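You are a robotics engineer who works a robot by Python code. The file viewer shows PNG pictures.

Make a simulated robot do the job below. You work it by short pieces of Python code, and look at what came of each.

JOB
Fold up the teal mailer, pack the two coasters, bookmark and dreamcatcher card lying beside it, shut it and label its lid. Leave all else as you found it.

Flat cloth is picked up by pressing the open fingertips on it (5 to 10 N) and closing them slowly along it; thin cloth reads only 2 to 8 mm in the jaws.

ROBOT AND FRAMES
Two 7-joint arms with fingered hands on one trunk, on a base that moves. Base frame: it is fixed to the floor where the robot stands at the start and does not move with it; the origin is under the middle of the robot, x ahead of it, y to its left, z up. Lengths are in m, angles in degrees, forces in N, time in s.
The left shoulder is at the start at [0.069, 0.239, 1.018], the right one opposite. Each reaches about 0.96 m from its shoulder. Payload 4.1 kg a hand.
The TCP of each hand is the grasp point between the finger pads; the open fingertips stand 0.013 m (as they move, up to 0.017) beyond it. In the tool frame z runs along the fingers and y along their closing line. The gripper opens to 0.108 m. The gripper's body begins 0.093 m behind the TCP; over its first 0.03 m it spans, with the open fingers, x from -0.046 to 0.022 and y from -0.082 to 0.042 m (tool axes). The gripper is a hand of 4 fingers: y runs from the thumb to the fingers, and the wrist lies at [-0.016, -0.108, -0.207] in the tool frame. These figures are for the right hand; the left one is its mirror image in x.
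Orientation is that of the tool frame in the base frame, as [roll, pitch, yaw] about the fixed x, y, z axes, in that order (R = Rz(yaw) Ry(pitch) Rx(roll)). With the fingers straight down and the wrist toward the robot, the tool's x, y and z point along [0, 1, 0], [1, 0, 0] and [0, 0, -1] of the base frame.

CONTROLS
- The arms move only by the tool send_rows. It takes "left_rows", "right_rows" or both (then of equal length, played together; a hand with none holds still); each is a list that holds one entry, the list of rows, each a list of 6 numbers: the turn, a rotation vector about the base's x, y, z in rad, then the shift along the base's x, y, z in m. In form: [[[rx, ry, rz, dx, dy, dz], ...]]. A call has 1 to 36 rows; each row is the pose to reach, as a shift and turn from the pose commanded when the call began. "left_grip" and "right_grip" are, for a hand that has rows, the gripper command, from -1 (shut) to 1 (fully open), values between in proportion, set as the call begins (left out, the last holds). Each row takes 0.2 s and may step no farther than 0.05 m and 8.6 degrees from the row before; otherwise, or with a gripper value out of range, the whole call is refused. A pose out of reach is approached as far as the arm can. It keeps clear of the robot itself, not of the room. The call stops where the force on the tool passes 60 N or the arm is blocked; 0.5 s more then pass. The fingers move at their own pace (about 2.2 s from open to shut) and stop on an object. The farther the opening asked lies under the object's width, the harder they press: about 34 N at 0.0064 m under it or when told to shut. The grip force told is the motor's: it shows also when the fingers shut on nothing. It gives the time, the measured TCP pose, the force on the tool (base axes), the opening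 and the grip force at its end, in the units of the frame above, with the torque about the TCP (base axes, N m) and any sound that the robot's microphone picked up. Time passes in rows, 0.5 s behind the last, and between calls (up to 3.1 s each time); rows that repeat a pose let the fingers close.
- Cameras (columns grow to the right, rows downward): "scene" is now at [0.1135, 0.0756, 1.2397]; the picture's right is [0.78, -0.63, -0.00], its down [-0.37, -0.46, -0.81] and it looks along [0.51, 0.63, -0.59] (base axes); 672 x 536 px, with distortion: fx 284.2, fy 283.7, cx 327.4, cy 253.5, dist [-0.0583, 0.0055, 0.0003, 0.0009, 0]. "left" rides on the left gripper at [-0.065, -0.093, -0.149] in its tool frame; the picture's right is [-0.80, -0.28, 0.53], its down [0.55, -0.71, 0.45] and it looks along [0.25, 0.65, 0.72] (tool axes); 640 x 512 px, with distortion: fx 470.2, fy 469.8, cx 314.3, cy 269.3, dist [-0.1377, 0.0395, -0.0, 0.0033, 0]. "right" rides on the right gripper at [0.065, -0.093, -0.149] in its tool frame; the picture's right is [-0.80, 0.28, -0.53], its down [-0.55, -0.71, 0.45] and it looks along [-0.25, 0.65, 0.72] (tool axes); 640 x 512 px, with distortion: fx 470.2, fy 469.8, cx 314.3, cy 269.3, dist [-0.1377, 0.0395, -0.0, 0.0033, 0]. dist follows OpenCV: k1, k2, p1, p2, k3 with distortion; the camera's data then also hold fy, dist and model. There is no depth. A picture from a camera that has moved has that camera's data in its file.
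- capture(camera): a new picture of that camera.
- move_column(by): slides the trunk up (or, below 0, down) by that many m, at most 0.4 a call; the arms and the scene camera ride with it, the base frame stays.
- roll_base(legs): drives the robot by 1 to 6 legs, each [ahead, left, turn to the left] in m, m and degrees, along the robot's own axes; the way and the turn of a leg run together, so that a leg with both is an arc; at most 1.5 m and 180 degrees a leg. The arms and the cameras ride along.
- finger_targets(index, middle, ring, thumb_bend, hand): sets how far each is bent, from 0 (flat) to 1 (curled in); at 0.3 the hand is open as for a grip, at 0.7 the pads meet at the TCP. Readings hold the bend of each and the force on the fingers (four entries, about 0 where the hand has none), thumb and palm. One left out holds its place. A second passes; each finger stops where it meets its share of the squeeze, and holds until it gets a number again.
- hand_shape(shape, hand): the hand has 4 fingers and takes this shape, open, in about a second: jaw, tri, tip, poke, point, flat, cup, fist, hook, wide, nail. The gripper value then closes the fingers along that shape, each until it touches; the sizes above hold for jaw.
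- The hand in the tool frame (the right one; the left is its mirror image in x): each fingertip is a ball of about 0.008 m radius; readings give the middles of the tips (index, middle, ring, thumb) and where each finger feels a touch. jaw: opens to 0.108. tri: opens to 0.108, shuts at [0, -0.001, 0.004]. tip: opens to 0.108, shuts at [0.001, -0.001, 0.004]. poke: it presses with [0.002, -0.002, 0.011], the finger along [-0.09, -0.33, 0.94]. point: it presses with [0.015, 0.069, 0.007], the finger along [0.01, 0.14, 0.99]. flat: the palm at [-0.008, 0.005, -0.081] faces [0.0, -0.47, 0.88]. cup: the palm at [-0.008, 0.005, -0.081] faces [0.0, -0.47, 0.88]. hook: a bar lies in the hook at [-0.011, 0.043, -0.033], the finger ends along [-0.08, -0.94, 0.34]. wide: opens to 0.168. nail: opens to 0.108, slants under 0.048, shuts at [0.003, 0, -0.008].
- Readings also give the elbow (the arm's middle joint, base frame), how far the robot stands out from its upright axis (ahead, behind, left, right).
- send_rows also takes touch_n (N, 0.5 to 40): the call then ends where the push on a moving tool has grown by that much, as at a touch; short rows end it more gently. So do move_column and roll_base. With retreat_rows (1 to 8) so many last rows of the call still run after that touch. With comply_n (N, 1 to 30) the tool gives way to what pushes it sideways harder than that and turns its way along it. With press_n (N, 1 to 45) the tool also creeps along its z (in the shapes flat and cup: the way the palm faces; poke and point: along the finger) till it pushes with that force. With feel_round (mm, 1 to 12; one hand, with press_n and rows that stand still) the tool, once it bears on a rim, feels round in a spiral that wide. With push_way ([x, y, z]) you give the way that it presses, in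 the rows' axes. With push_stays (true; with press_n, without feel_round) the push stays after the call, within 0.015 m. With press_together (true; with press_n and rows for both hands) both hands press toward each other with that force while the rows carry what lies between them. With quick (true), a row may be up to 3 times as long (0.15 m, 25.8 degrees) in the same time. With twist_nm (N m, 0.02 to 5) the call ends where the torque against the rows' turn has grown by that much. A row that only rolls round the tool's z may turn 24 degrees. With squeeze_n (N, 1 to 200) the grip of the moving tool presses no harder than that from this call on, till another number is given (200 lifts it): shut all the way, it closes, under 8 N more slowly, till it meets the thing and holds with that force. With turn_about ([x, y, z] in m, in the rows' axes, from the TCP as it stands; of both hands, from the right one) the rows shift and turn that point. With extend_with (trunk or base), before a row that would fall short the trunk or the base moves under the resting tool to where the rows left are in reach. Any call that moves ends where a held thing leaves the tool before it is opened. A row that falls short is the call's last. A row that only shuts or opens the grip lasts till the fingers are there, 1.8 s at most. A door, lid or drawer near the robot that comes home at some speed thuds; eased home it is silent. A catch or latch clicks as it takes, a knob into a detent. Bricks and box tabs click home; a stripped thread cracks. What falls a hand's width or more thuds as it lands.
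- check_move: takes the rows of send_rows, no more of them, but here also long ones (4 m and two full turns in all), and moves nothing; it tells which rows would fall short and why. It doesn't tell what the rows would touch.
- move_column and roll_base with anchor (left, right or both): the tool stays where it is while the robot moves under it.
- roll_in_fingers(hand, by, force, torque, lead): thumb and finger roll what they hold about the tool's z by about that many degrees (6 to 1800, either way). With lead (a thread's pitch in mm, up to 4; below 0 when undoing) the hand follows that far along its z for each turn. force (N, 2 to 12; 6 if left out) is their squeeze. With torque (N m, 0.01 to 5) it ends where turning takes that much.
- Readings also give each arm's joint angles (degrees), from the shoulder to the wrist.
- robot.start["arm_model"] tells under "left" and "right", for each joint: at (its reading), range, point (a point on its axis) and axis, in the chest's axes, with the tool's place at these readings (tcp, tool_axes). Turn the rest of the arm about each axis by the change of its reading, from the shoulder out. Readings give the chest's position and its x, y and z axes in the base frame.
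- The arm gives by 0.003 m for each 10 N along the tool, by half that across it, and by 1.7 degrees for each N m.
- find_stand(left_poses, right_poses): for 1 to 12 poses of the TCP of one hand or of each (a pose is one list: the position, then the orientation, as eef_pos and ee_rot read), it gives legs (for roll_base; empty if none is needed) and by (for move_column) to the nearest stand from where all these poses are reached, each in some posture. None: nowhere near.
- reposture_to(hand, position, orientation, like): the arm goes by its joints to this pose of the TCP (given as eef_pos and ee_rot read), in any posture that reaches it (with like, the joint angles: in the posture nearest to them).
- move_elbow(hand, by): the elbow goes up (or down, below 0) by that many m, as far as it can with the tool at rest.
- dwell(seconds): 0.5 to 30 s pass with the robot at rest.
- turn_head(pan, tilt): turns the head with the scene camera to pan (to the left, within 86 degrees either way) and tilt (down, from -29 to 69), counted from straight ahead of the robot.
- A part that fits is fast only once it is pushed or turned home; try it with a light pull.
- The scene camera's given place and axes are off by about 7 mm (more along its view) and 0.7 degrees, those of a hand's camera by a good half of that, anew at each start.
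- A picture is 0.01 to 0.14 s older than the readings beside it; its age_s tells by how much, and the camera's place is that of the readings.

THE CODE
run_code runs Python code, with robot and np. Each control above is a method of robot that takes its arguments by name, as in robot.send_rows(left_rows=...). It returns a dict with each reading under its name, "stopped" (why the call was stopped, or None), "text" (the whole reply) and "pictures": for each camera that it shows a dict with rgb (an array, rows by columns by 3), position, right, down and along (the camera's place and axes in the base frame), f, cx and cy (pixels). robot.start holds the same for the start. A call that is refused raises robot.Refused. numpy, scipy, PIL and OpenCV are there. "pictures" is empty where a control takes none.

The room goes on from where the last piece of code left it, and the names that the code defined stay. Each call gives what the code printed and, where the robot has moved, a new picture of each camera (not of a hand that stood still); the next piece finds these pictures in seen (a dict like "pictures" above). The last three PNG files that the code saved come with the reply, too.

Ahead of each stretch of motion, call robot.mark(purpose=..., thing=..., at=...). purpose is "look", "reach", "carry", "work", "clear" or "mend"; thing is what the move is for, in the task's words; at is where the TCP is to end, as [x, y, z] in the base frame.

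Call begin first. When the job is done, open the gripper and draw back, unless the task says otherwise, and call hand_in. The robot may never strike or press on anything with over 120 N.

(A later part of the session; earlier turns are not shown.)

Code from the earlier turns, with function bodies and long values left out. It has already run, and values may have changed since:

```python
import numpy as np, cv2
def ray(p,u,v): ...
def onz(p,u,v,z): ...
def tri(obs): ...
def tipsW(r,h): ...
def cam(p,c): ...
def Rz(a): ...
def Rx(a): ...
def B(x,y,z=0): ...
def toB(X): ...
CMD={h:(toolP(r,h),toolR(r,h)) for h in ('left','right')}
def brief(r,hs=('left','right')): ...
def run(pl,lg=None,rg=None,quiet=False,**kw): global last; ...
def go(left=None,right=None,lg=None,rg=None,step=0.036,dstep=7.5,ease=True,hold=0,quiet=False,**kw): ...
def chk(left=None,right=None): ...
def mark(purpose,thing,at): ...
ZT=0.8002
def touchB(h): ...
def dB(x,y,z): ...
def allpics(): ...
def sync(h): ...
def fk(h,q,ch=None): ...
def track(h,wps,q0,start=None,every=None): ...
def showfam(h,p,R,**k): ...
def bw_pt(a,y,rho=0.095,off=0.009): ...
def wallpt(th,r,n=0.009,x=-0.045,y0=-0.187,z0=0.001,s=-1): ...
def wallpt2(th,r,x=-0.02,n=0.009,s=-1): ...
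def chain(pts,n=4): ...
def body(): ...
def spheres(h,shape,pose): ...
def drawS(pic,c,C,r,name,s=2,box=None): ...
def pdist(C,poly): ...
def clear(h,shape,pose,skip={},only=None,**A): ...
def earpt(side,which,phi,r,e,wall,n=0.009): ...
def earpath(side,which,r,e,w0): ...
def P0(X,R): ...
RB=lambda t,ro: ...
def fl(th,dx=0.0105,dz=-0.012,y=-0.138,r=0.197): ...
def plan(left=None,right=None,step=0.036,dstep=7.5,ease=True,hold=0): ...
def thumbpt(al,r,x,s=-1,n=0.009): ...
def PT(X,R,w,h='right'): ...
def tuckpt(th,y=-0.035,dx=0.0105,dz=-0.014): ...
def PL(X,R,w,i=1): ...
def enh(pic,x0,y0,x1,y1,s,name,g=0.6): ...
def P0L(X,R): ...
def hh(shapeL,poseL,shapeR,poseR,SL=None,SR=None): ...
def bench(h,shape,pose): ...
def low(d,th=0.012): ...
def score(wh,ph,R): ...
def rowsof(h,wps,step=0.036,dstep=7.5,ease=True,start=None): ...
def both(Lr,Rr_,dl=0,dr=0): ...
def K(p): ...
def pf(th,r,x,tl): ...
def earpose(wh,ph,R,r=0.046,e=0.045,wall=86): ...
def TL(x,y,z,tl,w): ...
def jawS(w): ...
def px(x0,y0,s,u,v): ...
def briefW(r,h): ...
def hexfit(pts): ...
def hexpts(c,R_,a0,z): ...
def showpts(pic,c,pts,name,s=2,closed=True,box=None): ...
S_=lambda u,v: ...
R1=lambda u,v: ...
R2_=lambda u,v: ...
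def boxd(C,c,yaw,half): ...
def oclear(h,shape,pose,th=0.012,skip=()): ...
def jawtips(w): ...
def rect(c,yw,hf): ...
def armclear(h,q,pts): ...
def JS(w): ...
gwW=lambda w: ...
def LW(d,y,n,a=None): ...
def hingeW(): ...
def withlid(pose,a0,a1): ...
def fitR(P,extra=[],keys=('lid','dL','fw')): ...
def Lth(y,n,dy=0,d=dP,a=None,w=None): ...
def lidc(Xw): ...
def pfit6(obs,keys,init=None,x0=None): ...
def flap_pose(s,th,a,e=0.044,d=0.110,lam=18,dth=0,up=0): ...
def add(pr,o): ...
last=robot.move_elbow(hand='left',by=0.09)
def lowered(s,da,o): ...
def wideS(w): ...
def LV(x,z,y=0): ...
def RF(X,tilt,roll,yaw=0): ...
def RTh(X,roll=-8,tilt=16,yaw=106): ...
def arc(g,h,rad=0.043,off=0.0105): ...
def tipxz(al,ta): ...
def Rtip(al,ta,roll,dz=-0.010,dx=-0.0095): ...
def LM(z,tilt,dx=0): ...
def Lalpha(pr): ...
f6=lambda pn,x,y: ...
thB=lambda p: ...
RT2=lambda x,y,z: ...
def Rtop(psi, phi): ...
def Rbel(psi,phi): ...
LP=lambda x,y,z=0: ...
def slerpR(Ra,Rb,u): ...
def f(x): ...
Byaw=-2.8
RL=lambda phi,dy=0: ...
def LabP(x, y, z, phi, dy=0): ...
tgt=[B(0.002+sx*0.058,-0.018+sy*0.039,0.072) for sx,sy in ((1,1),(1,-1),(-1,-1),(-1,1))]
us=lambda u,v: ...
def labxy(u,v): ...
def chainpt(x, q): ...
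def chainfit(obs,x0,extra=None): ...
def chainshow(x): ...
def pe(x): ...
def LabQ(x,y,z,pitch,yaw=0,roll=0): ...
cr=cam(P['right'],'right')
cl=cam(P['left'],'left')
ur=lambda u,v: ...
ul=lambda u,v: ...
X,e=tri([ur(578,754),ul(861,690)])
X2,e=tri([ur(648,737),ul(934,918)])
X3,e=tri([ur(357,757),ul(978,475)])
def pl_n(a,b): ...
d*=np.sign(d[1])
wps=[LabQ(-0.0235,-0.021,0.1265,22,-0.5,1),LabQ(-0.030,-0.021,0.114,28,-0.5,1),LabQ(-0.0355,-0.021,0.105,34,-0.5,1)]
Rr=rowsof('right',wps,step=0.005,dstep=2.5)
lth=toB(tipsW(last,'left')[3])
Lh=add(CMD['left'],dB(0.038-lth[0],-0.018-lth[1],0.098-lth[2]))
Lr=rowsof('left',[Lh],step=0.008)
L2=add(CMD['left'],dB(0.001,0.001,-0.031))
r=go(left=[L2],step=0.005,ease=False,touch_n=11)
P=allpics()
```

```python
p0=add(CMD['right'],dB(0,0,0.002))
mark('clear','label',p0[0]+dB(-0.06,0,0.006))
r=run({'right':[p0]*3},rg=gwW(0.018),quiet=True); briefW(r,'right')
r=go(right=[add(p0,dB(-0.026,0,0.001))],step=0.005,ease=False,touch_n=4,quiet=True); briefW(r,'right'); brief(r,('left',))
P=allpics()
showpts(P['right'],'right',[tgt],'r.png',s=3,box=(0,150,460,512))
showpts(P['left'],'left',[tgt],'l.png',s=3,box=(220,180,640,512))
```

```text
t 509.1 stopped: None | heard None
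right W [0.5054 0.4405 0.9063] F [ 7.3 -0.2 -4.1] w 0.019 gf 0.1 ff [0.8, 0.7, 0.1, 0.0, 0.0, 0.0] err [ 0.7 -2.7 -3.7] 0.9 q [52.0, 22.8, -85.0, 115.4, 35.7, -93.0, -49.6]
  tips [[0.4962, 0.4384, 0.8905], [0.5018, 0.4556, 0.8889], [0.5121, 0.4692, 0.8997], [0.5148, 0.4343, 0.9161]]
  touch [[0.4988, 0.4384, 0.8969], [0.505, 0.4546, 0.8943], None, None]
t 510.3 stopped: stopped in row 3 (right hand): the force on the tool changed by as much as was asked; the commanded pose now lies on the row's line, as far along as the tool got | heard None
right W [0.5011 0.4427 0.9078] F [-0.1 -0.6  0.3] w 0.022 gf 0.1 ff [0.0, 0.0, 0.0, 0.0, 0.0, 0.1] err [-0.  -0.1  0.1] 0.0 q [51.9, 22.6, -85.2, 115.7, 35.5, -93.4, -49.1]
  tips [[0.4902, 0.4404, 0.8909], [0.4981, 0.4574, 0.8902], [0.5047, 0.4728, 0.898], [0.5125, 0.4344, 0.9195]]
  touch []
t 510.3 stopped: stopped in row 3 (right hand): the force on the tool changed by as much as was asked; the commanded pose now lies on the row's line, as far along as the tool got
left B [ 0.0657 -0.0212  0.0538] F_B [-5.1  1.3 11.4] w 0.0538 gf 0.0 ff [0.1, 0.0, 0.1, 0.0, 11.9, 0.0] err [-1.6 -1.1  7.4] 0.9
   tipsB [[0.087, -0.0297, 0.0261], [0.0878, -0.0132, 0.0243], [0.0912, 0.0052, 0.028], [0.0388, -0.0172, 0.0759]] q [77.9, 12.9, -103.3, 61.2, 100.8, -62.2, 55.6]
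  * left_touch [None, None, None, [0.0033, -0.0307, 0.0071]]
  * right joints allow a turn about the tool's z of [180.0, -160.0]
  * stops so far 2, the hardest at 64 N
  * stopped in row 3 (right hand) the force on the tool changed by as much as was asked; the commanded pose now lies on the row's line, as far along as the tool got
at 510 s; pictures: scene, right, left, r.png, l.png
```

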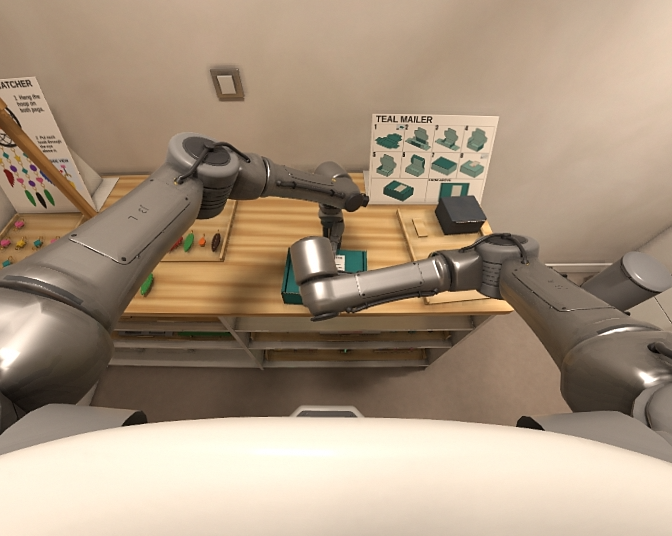

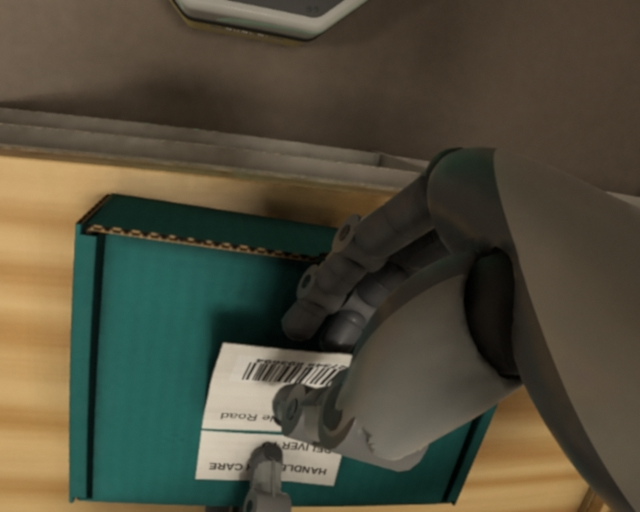

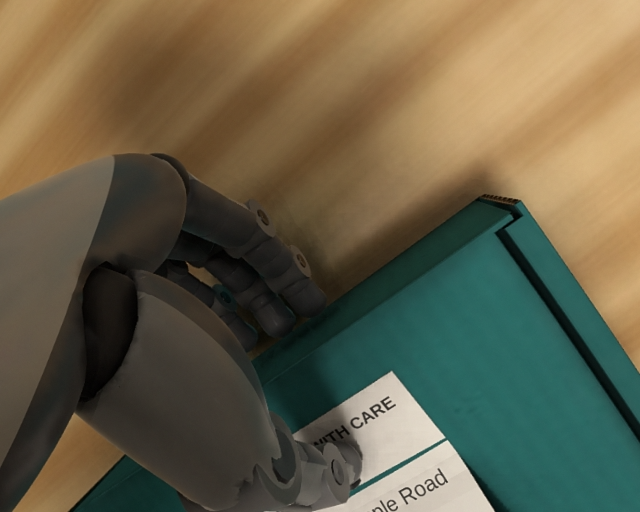

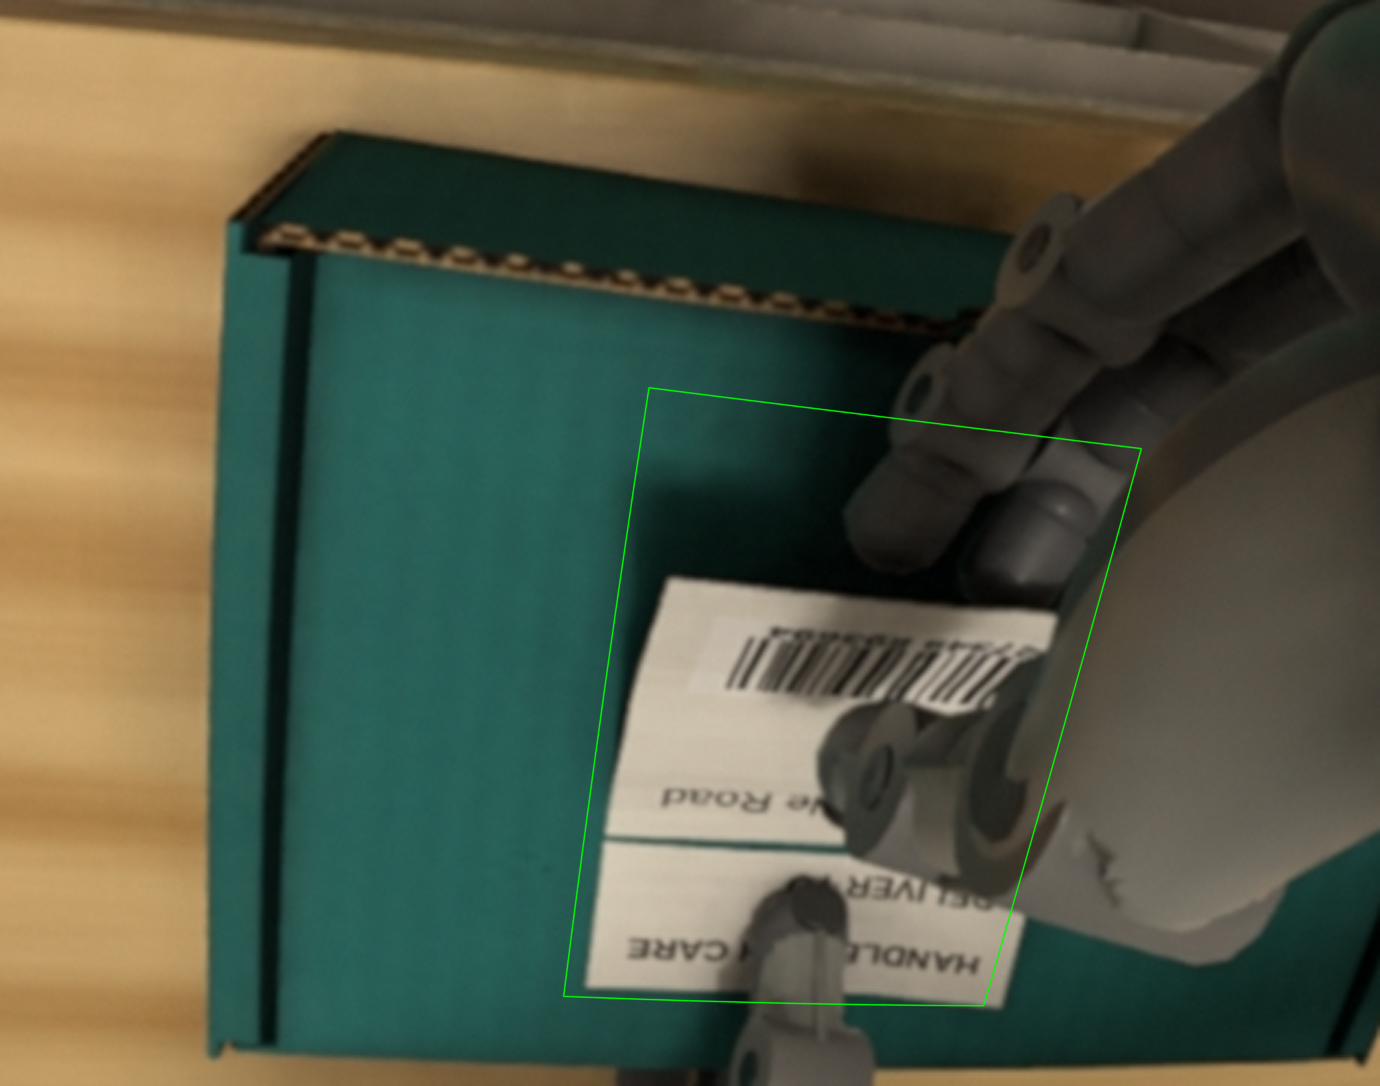

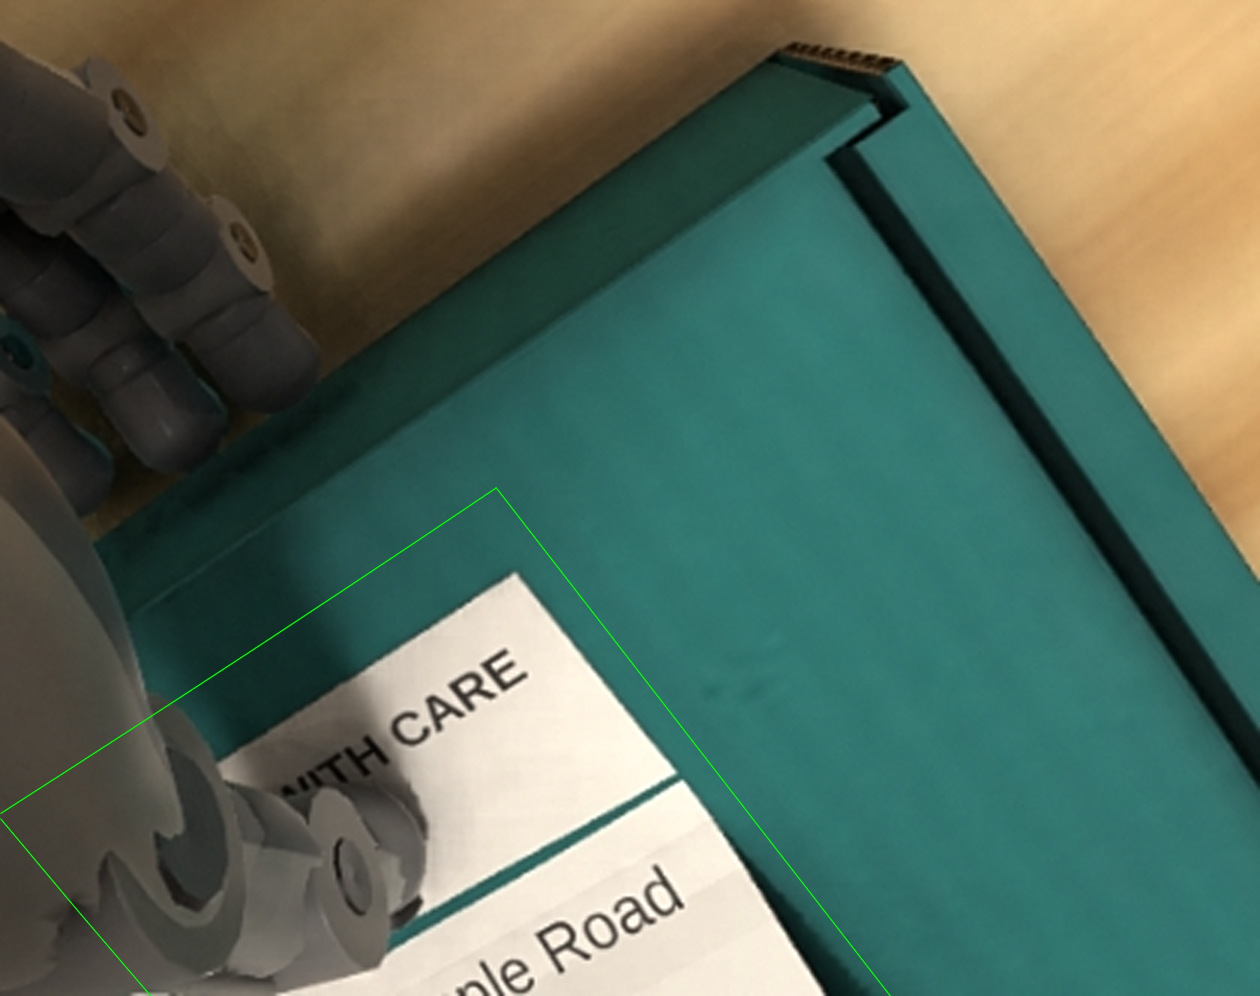

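```python
p0=CMD['right']
wps=[add(p0,dB(-0.02,0,0.001)),(B(-0.088,-0.017,0.118),slerpR(p0[1],Rtop(Byaw,48),0.5))]
Rr=rowsof('right',wps,step=0.011,dstep=4)
print([low(clear('right',JS(0.022),p,only=['lid','fw'])) for p in Rr])
mark('clear','label',wps[-1][0])
r=run({'right':Rr},quiet=True); briefW(r,'right'); brief(r,('left',))
P=allpics()
showpts(P['right'],'right',[tgt],'r.png',s=3,box=(0,150,460,512))
showpts(P['left'],'left',[tgt],'l.png',s=3,box=(220,180,640,512))
showpts(P['scene'],'scene',[tgt],'s.png',s=8,box=(265,215,385,320))
```

```text
[{'fw': (0.0043, 3), 'lid': (0.0062, 3)}, {'fw': (0.0071, 2), 'lid': (0.0094, 15)}, {'fw': (0.0105, 14)}, {}, {}, {}, {}]
t 512.3 stopped: None | heard None
right W [0.4533 0.4448 0.9188] F [0.6 0.6 0.9] w 0.0204 gf 0.1 ff [0.1, 0.1, 0.0, 0.0, 0.0, 0.1] err [0.8 0.3 0.6] 0.5 q [53.2, 24.2, -87.0, 124.0, 41.6, -94.8, -55.5]
  tips [[0.4416, 0.4394, 0.9032], [0.4479, 0.458, 0.9044], [0.4494, 0.4744, 0.908], [0.4674, 0.4396, 0.9294]]
  touch []
t 512.3 stopped: None
left B [ 0.0662 -0.0205  0.0536] F_B [-3.8  0.6  8.5] w 0.0548 gf 0.1 ff [0.1, 0.0, 0.1, 0.1, 9.4, 0.0] err [-1.  -0.5  7.2] 0.9
   tipsB [[0.0876, -0.029, 0.0259], [0.0883, -0.0125, 0.0241], [0.0917, 0.0059, 0.0278], [0.0394, -0.0166, 0.0765]] q [77.9, 12.9, -103.4, 61.1, 100.7, -62.1, 55.7]
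  * left_touch [None, None, None, [0.0029, -0.0311, 0.0056]]
  * right joints allow a turn about the tool's z of [180.0, -150.0]
  * stops so far 2, the hardest at 64 N
at 512 s; pictures: scene, right, r.png, l.png, s.png
```

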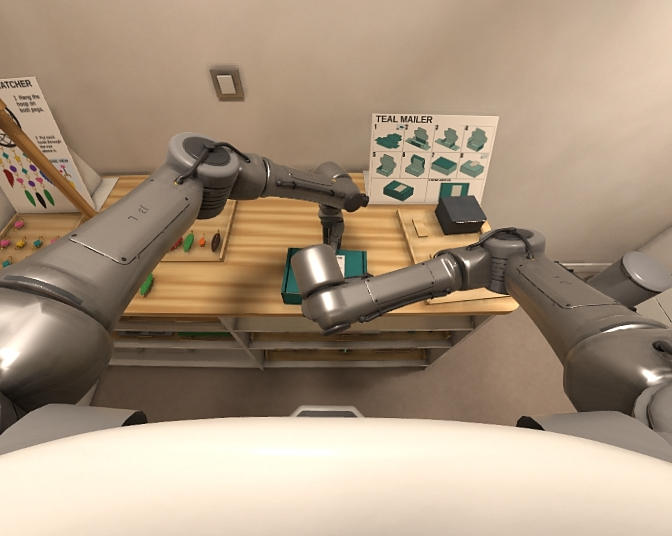

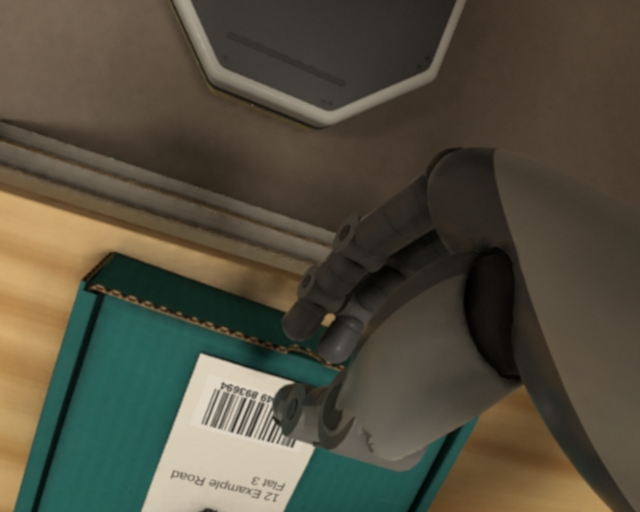

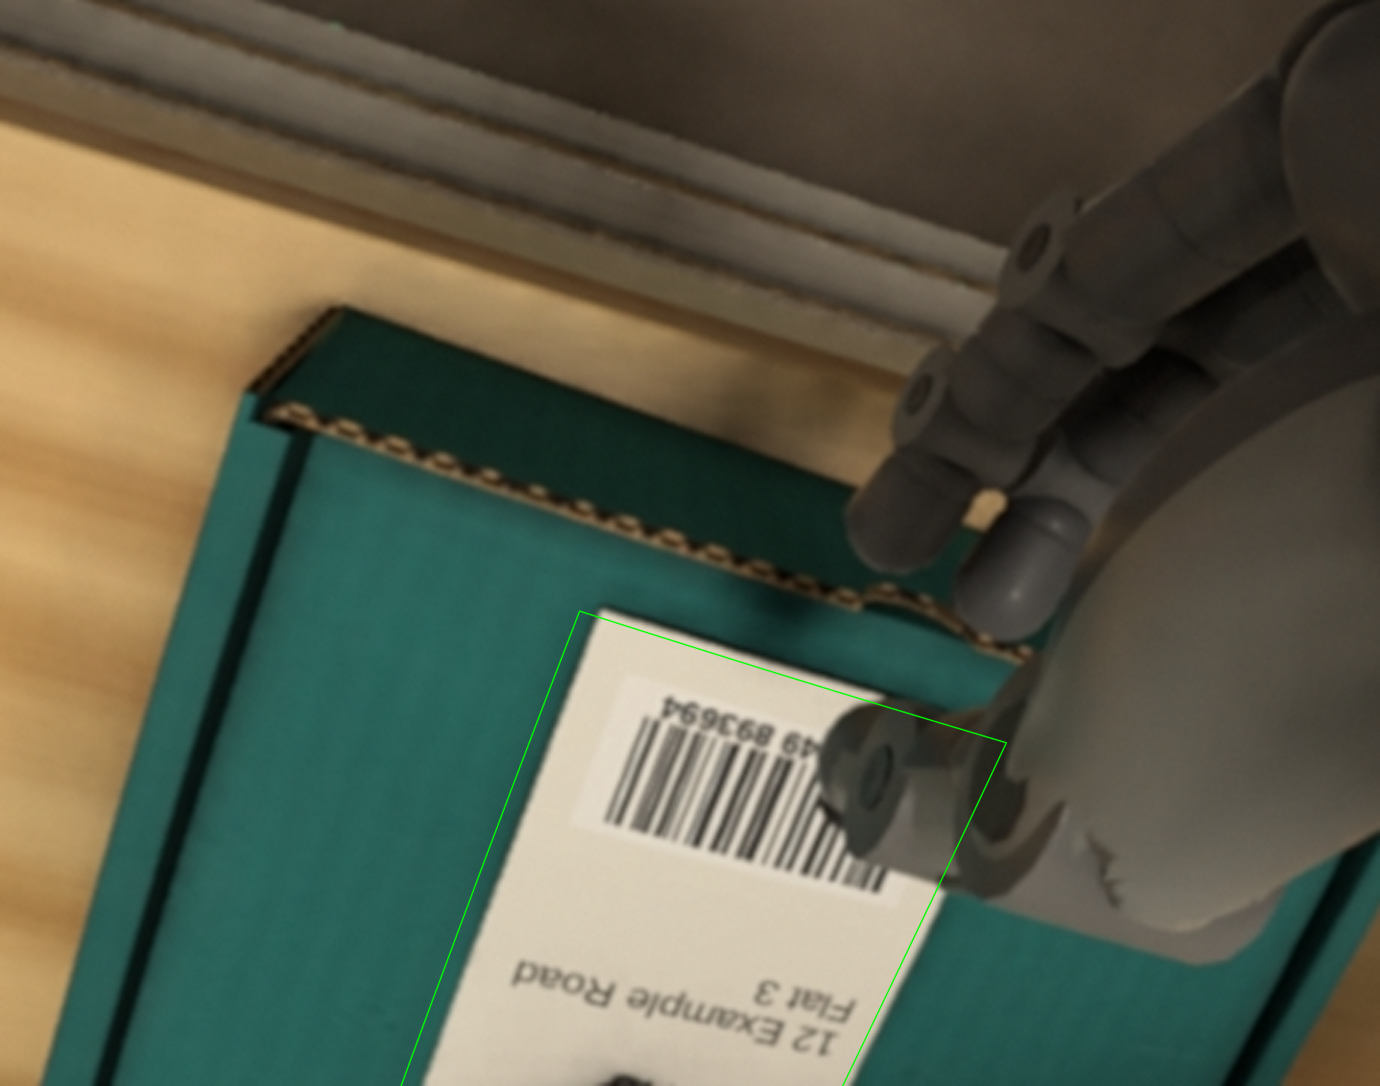

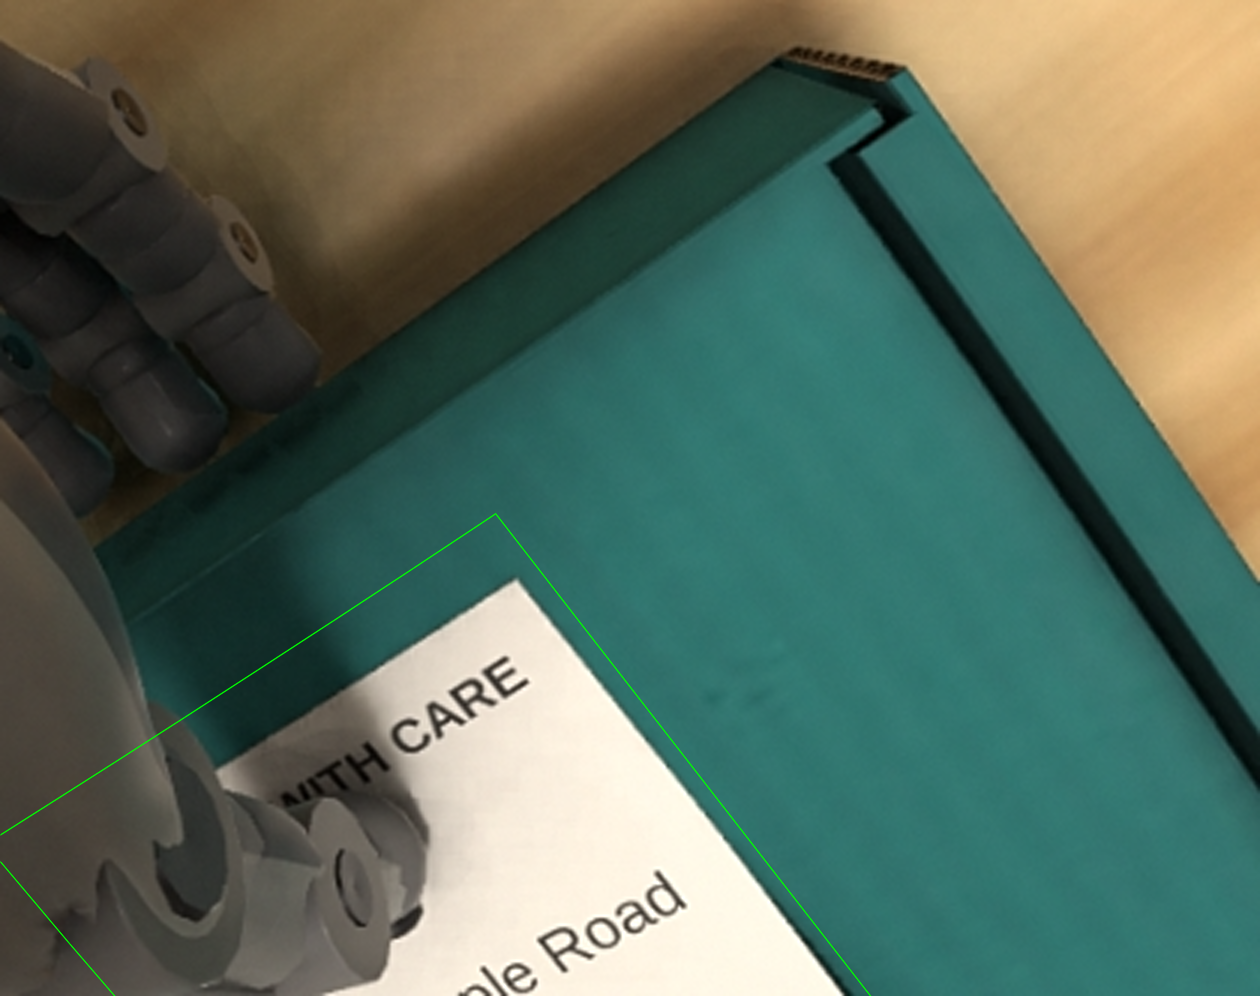

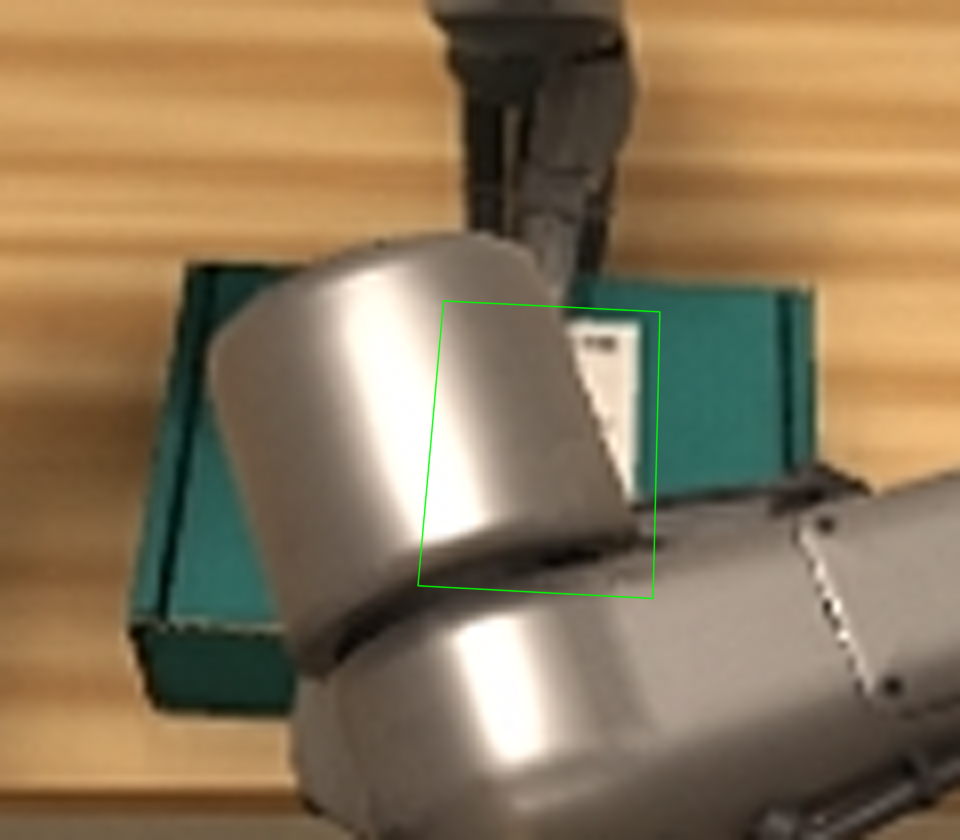

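```python
cr=cam(P['right'],'right'); cl=cam(P['left'],'left')
ur=lambda u,v:(cr,u/3-.5,150+v/3-.5); ul=lambda u,v:(cl,220+u/3-.5,180+v/3-.5)
for n,o in [('FR',ur(600,609)),('front',ur(884,694)),('right edge',ur(423,1085)),('left edge',ur(945,890)),('left edge2',ur(853,1085)),('lid FR',ur(311,440)),('wall',ur(858,611)),('BR',ul(517,578))]:
    print(n,toB(onz(*o,ZT+0.072)).round(4))
print(last['right_fingertips'])
tp=np.array(last['right_fingertips'])
yl=-0.0145
def SM(x,y,z,phi=56,roll=0,yaw=0):  # middle fingertip centre at B(x,y,z)
    R=Rz(Byaw+yaw)@Rx(roll)@Rz(-Byaw)@Rtop(Byaw,phi); return (B(x,y,z)-R@tp[1],R)
for roll in (0,-2,-4):
    p=SM(-0.003,yl,0.079,roll=roll); print(roll,toB(p[0]+tp@p[1].T).round(4).tolist())
for phi in (50,56,62):
    for y in (yl-0.008,yl+0.008):
        p=SM(-0.005,y,0.079,phi,-2); print(phi,y,hh(JS(0.056),CMD['left'],JS(0.02),p),clear('right',JS(0.02),p,only=['lid','fw']),clear('right',JS(0.02),SM(-0.046,y,0.079,phi,-2),only=['lid','fw']))
w_=[SM(-0.05,yl-0.008,0.105,54,-2),SM(-0.008,yl-0.008,0.092,56,-2),SM(-0.005,yl-0.008,0.079,56,-2),SM(-0.046,yl-0.008,0.079,56,-2),SM(-0.046,yl+0.008,0.079,56,-2),SM(-0.005,yl+0.008,0.079,56,-2)]
qq=track('right',w_,last['right_joint angles'],start=CMD['right'])
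print('left wrist',fk('left',np.array(last['left_joint angles']))[2][5].round(3))
chk(right=w_)
```

```text
FR [-0.0574 -0.0539  0.072 ]
front [-0.0581 -0.0035  0.072 ]
right edge [ 0.0419 -0.0532  0.072 ]
left edge [-0.0248  0.0226  0.072 ]
left edge2 [0.0206 0.023  0.072 ]
lid FR [-0.0689 -0.1051  0.072 ]
wall [-0.0709 -0.0137  0.072 ]
BR [ 0.0527 -0.0545  0.072 ]
[[0.0091, 0.0178, 0.0032], [-0.0105, 0.0169, 0.0039], [-0.0269, 0.0169, -0.0001], [0.0007, -0.018, 0.0036]]
0 [[-0.0041, -0.0341, 0.0791], [-0.003, -0.0145, 0.079], [-0.0052, 0.0019, 0.0823], [0.0258, -0.0257, 0.0988]]
-2 [[-0.0041, -0.0341, 0.0798], [-0.003, -0.0145, 0.079], [-0.0052, 0.002, 0.0817], [0.0258, -0.025, 0.0991]]
-4 [[-0.0041, -0.034, 0.0804], [-0.003, -0.0145, 0.079], [-0.0052, 0.0021, 0.0812], [0.0258, -0.0243, 0.0995]]
50 -0.0225 (0.019, 39, 36) {'fw': (0.0154, 19), 'lid': (-0.002, 15)} {'fw': (-0.0006, 15), 'lid': (-0.0012, 15)}
50 -0.006500000000000001 (0.016, 39, 36) {'fw': (0.0154, 19), 'lid': (-0.002, 15)} {'fw': (-0.0006, 15), 'lid': (-0.0012, 15)}
56 -0.0225 (0.016, 38, 36) {'fw': (0.0202, 7), 'lid': (-0.0005, 12)} {'fw': (0.0013, 15), 'lid': (0.0002, 12)}
56 -0.006500000000000001 (0.012, 38, 36) {'fw': (0.0202, 7), 'lid': (-0.0005, 12)} {'fw': (0.0013, 15), 'lid': (0.0002, 12)}
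62 -0.0225 (0.014, 38, 36) {'fw': (0.0253, 7), 'lid': (-0.0005, 12)} {'fw': (0.0035, 15), 'lid': (0.0003, 12)}
62 -0.006500000000000001 (0.009, 38, 36) {'fw': (0.0253, 7), 'lid': (-0.0005, 12)} {'fw': (0.0035, 15), 'lid': (0.0003, 12)}
[-0.039 -0.033  0.118] [ 59.  28. -82. 116.  62. -89. -78.] err 0.0000 elbow [0.43 0.11 1.18] wrist [0.47 0.45 1.15]
[ 0.004 -0.033  0.105] [ 60.  27. -81. 106.  65. -86. -86.] err 0.0000 elbow [0.43 0.12 1.19] wrist [0.52 0.45 1.14]
[ 0.007 -0.033  0.092] [ 60.  26. -81. 104.  65. -85. -87.] err 0.0000 elbow [0.43 0.12 1.18] wrist [0.52 0.45 1.12]
[-0.034 -0.033  0.092] [ 58.  27. -83. 111.  62. -86. -81.] err 0.0000 elbow [0.42 0.12 1.17] wrist [0.48 0.45 1.12]
[-0.034 -0.017  0.092] [ 59.  25. -83. 109.  62. -87. -81.] err 0.0000 elbow [0.43 0.13 1.17] wrist [0.48 0.47 1.12]
[ 0.007 -0.017  0.092] [ 60.  24. -81. 102.  65. -85. -87.] err 0.0000 elbow [0.43 0.14 1.18] wrist [0.52 0.47 1.12]
left wrist [0.676 0.441 1.079]
right hand would fall short: row 6 (row 6: the arm would meet the other arm; short by 0.017 m and 0.0 degrees; the last pose is in reach with the trunk moved by -0.3 m; with extend_with the robot looks for a place from which the rows are in reach)
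right fingertips at the last pose, as now bent (base frame): [[0.33, 0.603, 0.88], [0.324, 0.621, 0.879], [0.316, 0.636, 0.882], [0.354, 0.622, 0.9]]
at 512 s; pictures: scene
```

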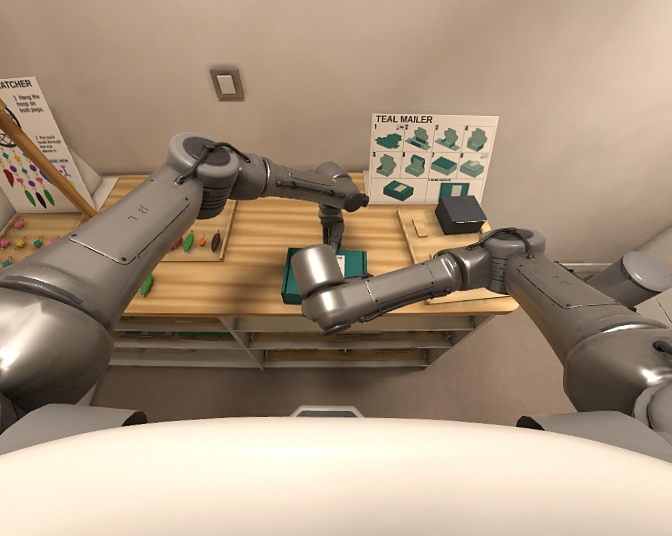

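```python
wS=0.010
tp=np.array([[0.0091,0.0125,0.0035],[-0.0103,0.012,0.004],[-0.027,0.012,0.0],[0.0008,-0.013,0.0035]])
yl=-0.0155; ph,rl=60,-2.5
a1=SM(-0.07,yl-0.005,0.099,53,rl); a2=SM(-0.041,yl-0.007,0.088,ph,rl); a3=SM(-0.040,yl-0.007,0.070,ph,rl)
print(clear('right',JS(wS),SM(-0.040,yl-0.007,0.078,ph,rl),only=['lid','fw']))
Rr=rowsof('right',[a1,a2],step=0.016,dstep=5)
print([low(clear('right',JS(0.016),p,only=['lid','fw'])) for p in Rr])
chk(right=[a1,a2,a3])
mark('reach','label',a3[0])
r=run({'right':Rr},rg=gwW(wS),quiet=True)
mark('work','label',a3[0])
r=go(right=[a3],step=0.005,ease=False,touch_n=11); brief(r,('left',)); print(touchB('right'),touchB('left'))
P=allpics()
showpts(P['right'],'right',[tgt],'r.png',s=3,box=(0,150,460,512))
```

```text
{'fw': (0.0043, 17), 'lid': (-0.0007, 12)}
[{}, {}, {}, {}, {}, {'fw': (0.0106, 15), 'lid': (0.0109, 12)}, {'fw': (0.0101, 15), 'lid': (0.0078, 12)}]
every row is in reach
right fingertips at the last pose, as now bent (base frame): [[0.298, 0.575, 0.868], [0.292, 0.593, 0.868], [0.284, 0.608, 0.87], [0.323, 0.594, 0.886]]
t 515.9 stopped: stopped in row 4 (right hand): the force on the tool changed by as much as was asked; the commanded pose now lies on the row's line, as far along as the tool got
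right B [-0.0313 -0.0326  0.0862] F_B [ 0.6 -0.8  6. ] w 0.0088 gf 0.1 ff [2.4, 3.6, 0.0, 0.0, 0.1, 0.0] err [-0.3 -0.1  1.5] 0.0
   tipsB [[-0.0387, -0.0414, 0.0773], [-0.0388, -0.0227, 0.0775], [-0.0424, -0.0062, 0.0785], [-0.0169, -0.0329, 0.0899]] q [58.0, 26.7, -81.3, 108.6, 66.7, -86.2, -84.3]
  * left_touch [None, None, None, [0.0033, -0.0299, 0.0064]]
  * right_touch [[0.0043, 0.013, 0.013], [-0.0135, 0.0168, 0.0092], None, None]
  * right joints allow a turn about the tool's z of [150.0, -160.0]
  * stops so far 2, the hardest at 64 N
  * stopped in row 4 (right hand) the force on the tool changed by as much as was asked; the commanded pose now lies on the row's line, as far along as the tool got
t 515.9 stopped: stopped in row 4 (right hand): the force on the tool changed by as much as was asked; the commanded pose now lies on the row's line, as far along as the tool got
left B [ 0.0678 -0.0213  0.0549] F_B [-2.7 -0.6  5.8] w 0.0536 gf 0.1 ff [0.0, 0.1, 0.0, 0.0, 6.2, 0.1] err [ 0.5 -1.3  8.5] 1.0
   tipsB [[0.0892, -0.0298, 0.0272], [0.09, -0.0133, 0.0254], [0.0934, 0.0051, 0.0292], [0.0409, -0.0178, 0.0786]] q [78.0, 12.9, -103.3, 61.0, 100.8, -62.4, 55.5]
  * left_touch [None, None, None, [0.0033, -0.0299, 0.0064]]
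  * right_touch [[0.0043, 0.013, 0.013], [-0.0135, 0.0168, 0.0092], None, None]
  * right joints allow a turn about the tool's z of [150.0, -160.0]
  * stops so far 2, the hardest at 64 N
  * stopped in row 4 (right hand) the force on the tool changed by as much as was asked; the commanded pose now lies on the row's line, as far along as the tool got
[[-0.0361, -0.0375, 0.0686], [-0.0412, -0.0197, 0.0694], None, None] [None, None, None, [0.0424, -0.0171, 0.0717]]
at 516 s; pictures: scene, right, r.png
```

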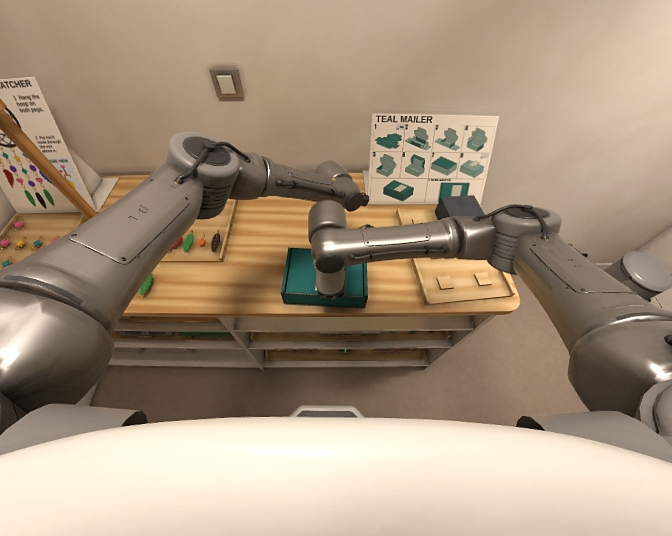

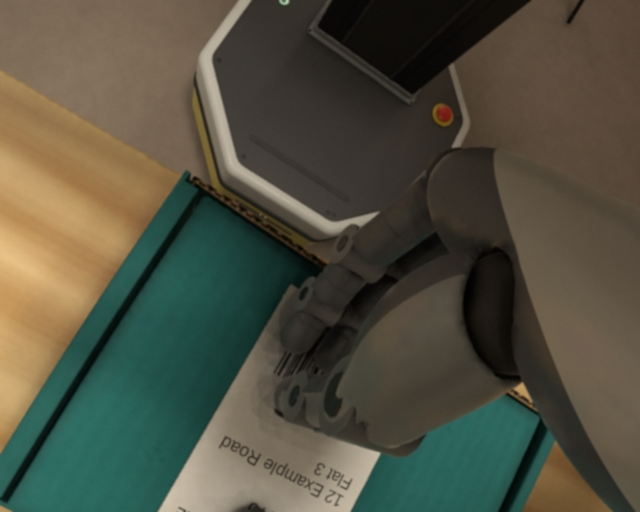

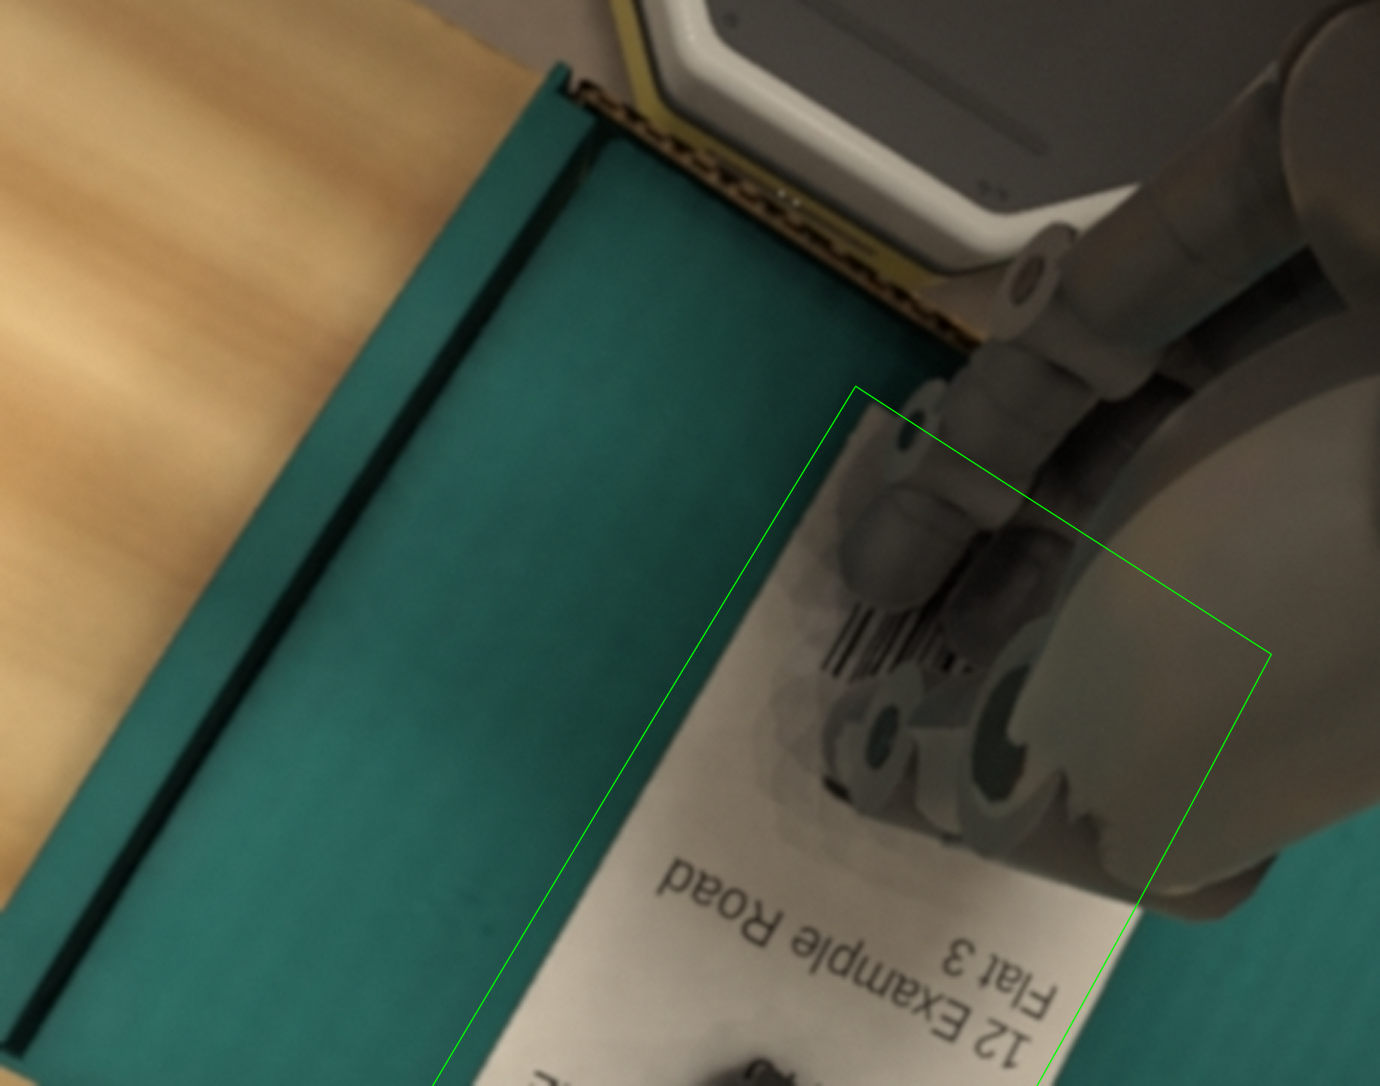

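```python
sync('left')
p0=CMD['left']
Lr=rowsof('left',[add(p0,dB(-0.002,-0.025,0))],step=0.009,ease=False)
Lr+=rowsof('left',[add(p0,dB(-0.002,0.030,0))],step=0.009,ease=False,start=Lr[-1])
mark('work','label',Lr[-1][0])
r=run({'left':Lr},press_n=9,push_way=[0,0,-1]); brief(r,('right',)); print(touchB('right'),touchB('left'))
P=allpics()
showpts(P['right'],'right',[tgt],'r.png',s=3,box=(0,150,460,512))
showpts(P['left'],'left',[tgt],'l.png',s=3,box=(220,180,640,512))
```

```text
t 518.8 stopped: None
left B [0.0659 0.0083 0.0534] F_B [-0.7 -4.6  7.6] w 0.0565 gf 0.1 ff [0.0, 0.0, 0.1, 0.0, 8.1, 0.0] err [ 0.4 -0.7  1.7] 0.0
   tipsB [[0.0872, -0.0001, 0.0257], [0.0879, 0.0164, 0.0239], [0.0913, 0.0348, 0.0277], [0.0381, 0.0125, 0.0776]] q [83.3, 14.4, -114.3, 64.1, 111.5, -54.7, 53.1]
  * left_touch [None, None, None, [0.004, -0.0319, 0.007]]
  * right_touch [[0.0044, 0.0143, 0.0123], [-0.0138, 0.0188, 0.0098], None, None]
  * left joints allow a turn about the tool's z of [60.0, -20.0]
  * stops so far 2, the hardest at 64 N
t 518.8 stopped: None
right B [-0.0322 -0.033   0.0885] F_B [-1.3  0.5  7.4] w 0.0088 gf 0.0 ff [2.9, 4.9, 0.0, 0.0, 0.0, 0.1] err [-1.3 -0.4  3.8] 0.1
   tipsB [[-0.0417, -0.0424, 0.0794], [-0.0417, -0.023, 0.0763], [-0.0434, -0.0066, 0.0808], [-0.0179, -0.0332, 0.0922]] q [58.3, 26.6, -81.1, 108.7, 67.1, -86.6, -84.2]
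  * left_touch [None, None, None, [0.004, -0.0319, 0.007]]
  * right_touch [[0.0044, 0.0143, 0.0123], [-0.0138, 0.0188, 0.0098], None, None]
  * left joints allow a turn about the tool's z of [60.0, -20.0]
  * stops so far 2, the hardest at 64 N
[[-0.0386, -0.0381, 0.0709], [-0.0437, -0.0199, 0.0701], None, None] [None, None, None, [0.0387, 0.0131, 0.0713]]
at 519 s; pictures: scene, left, r.png, l.png
```

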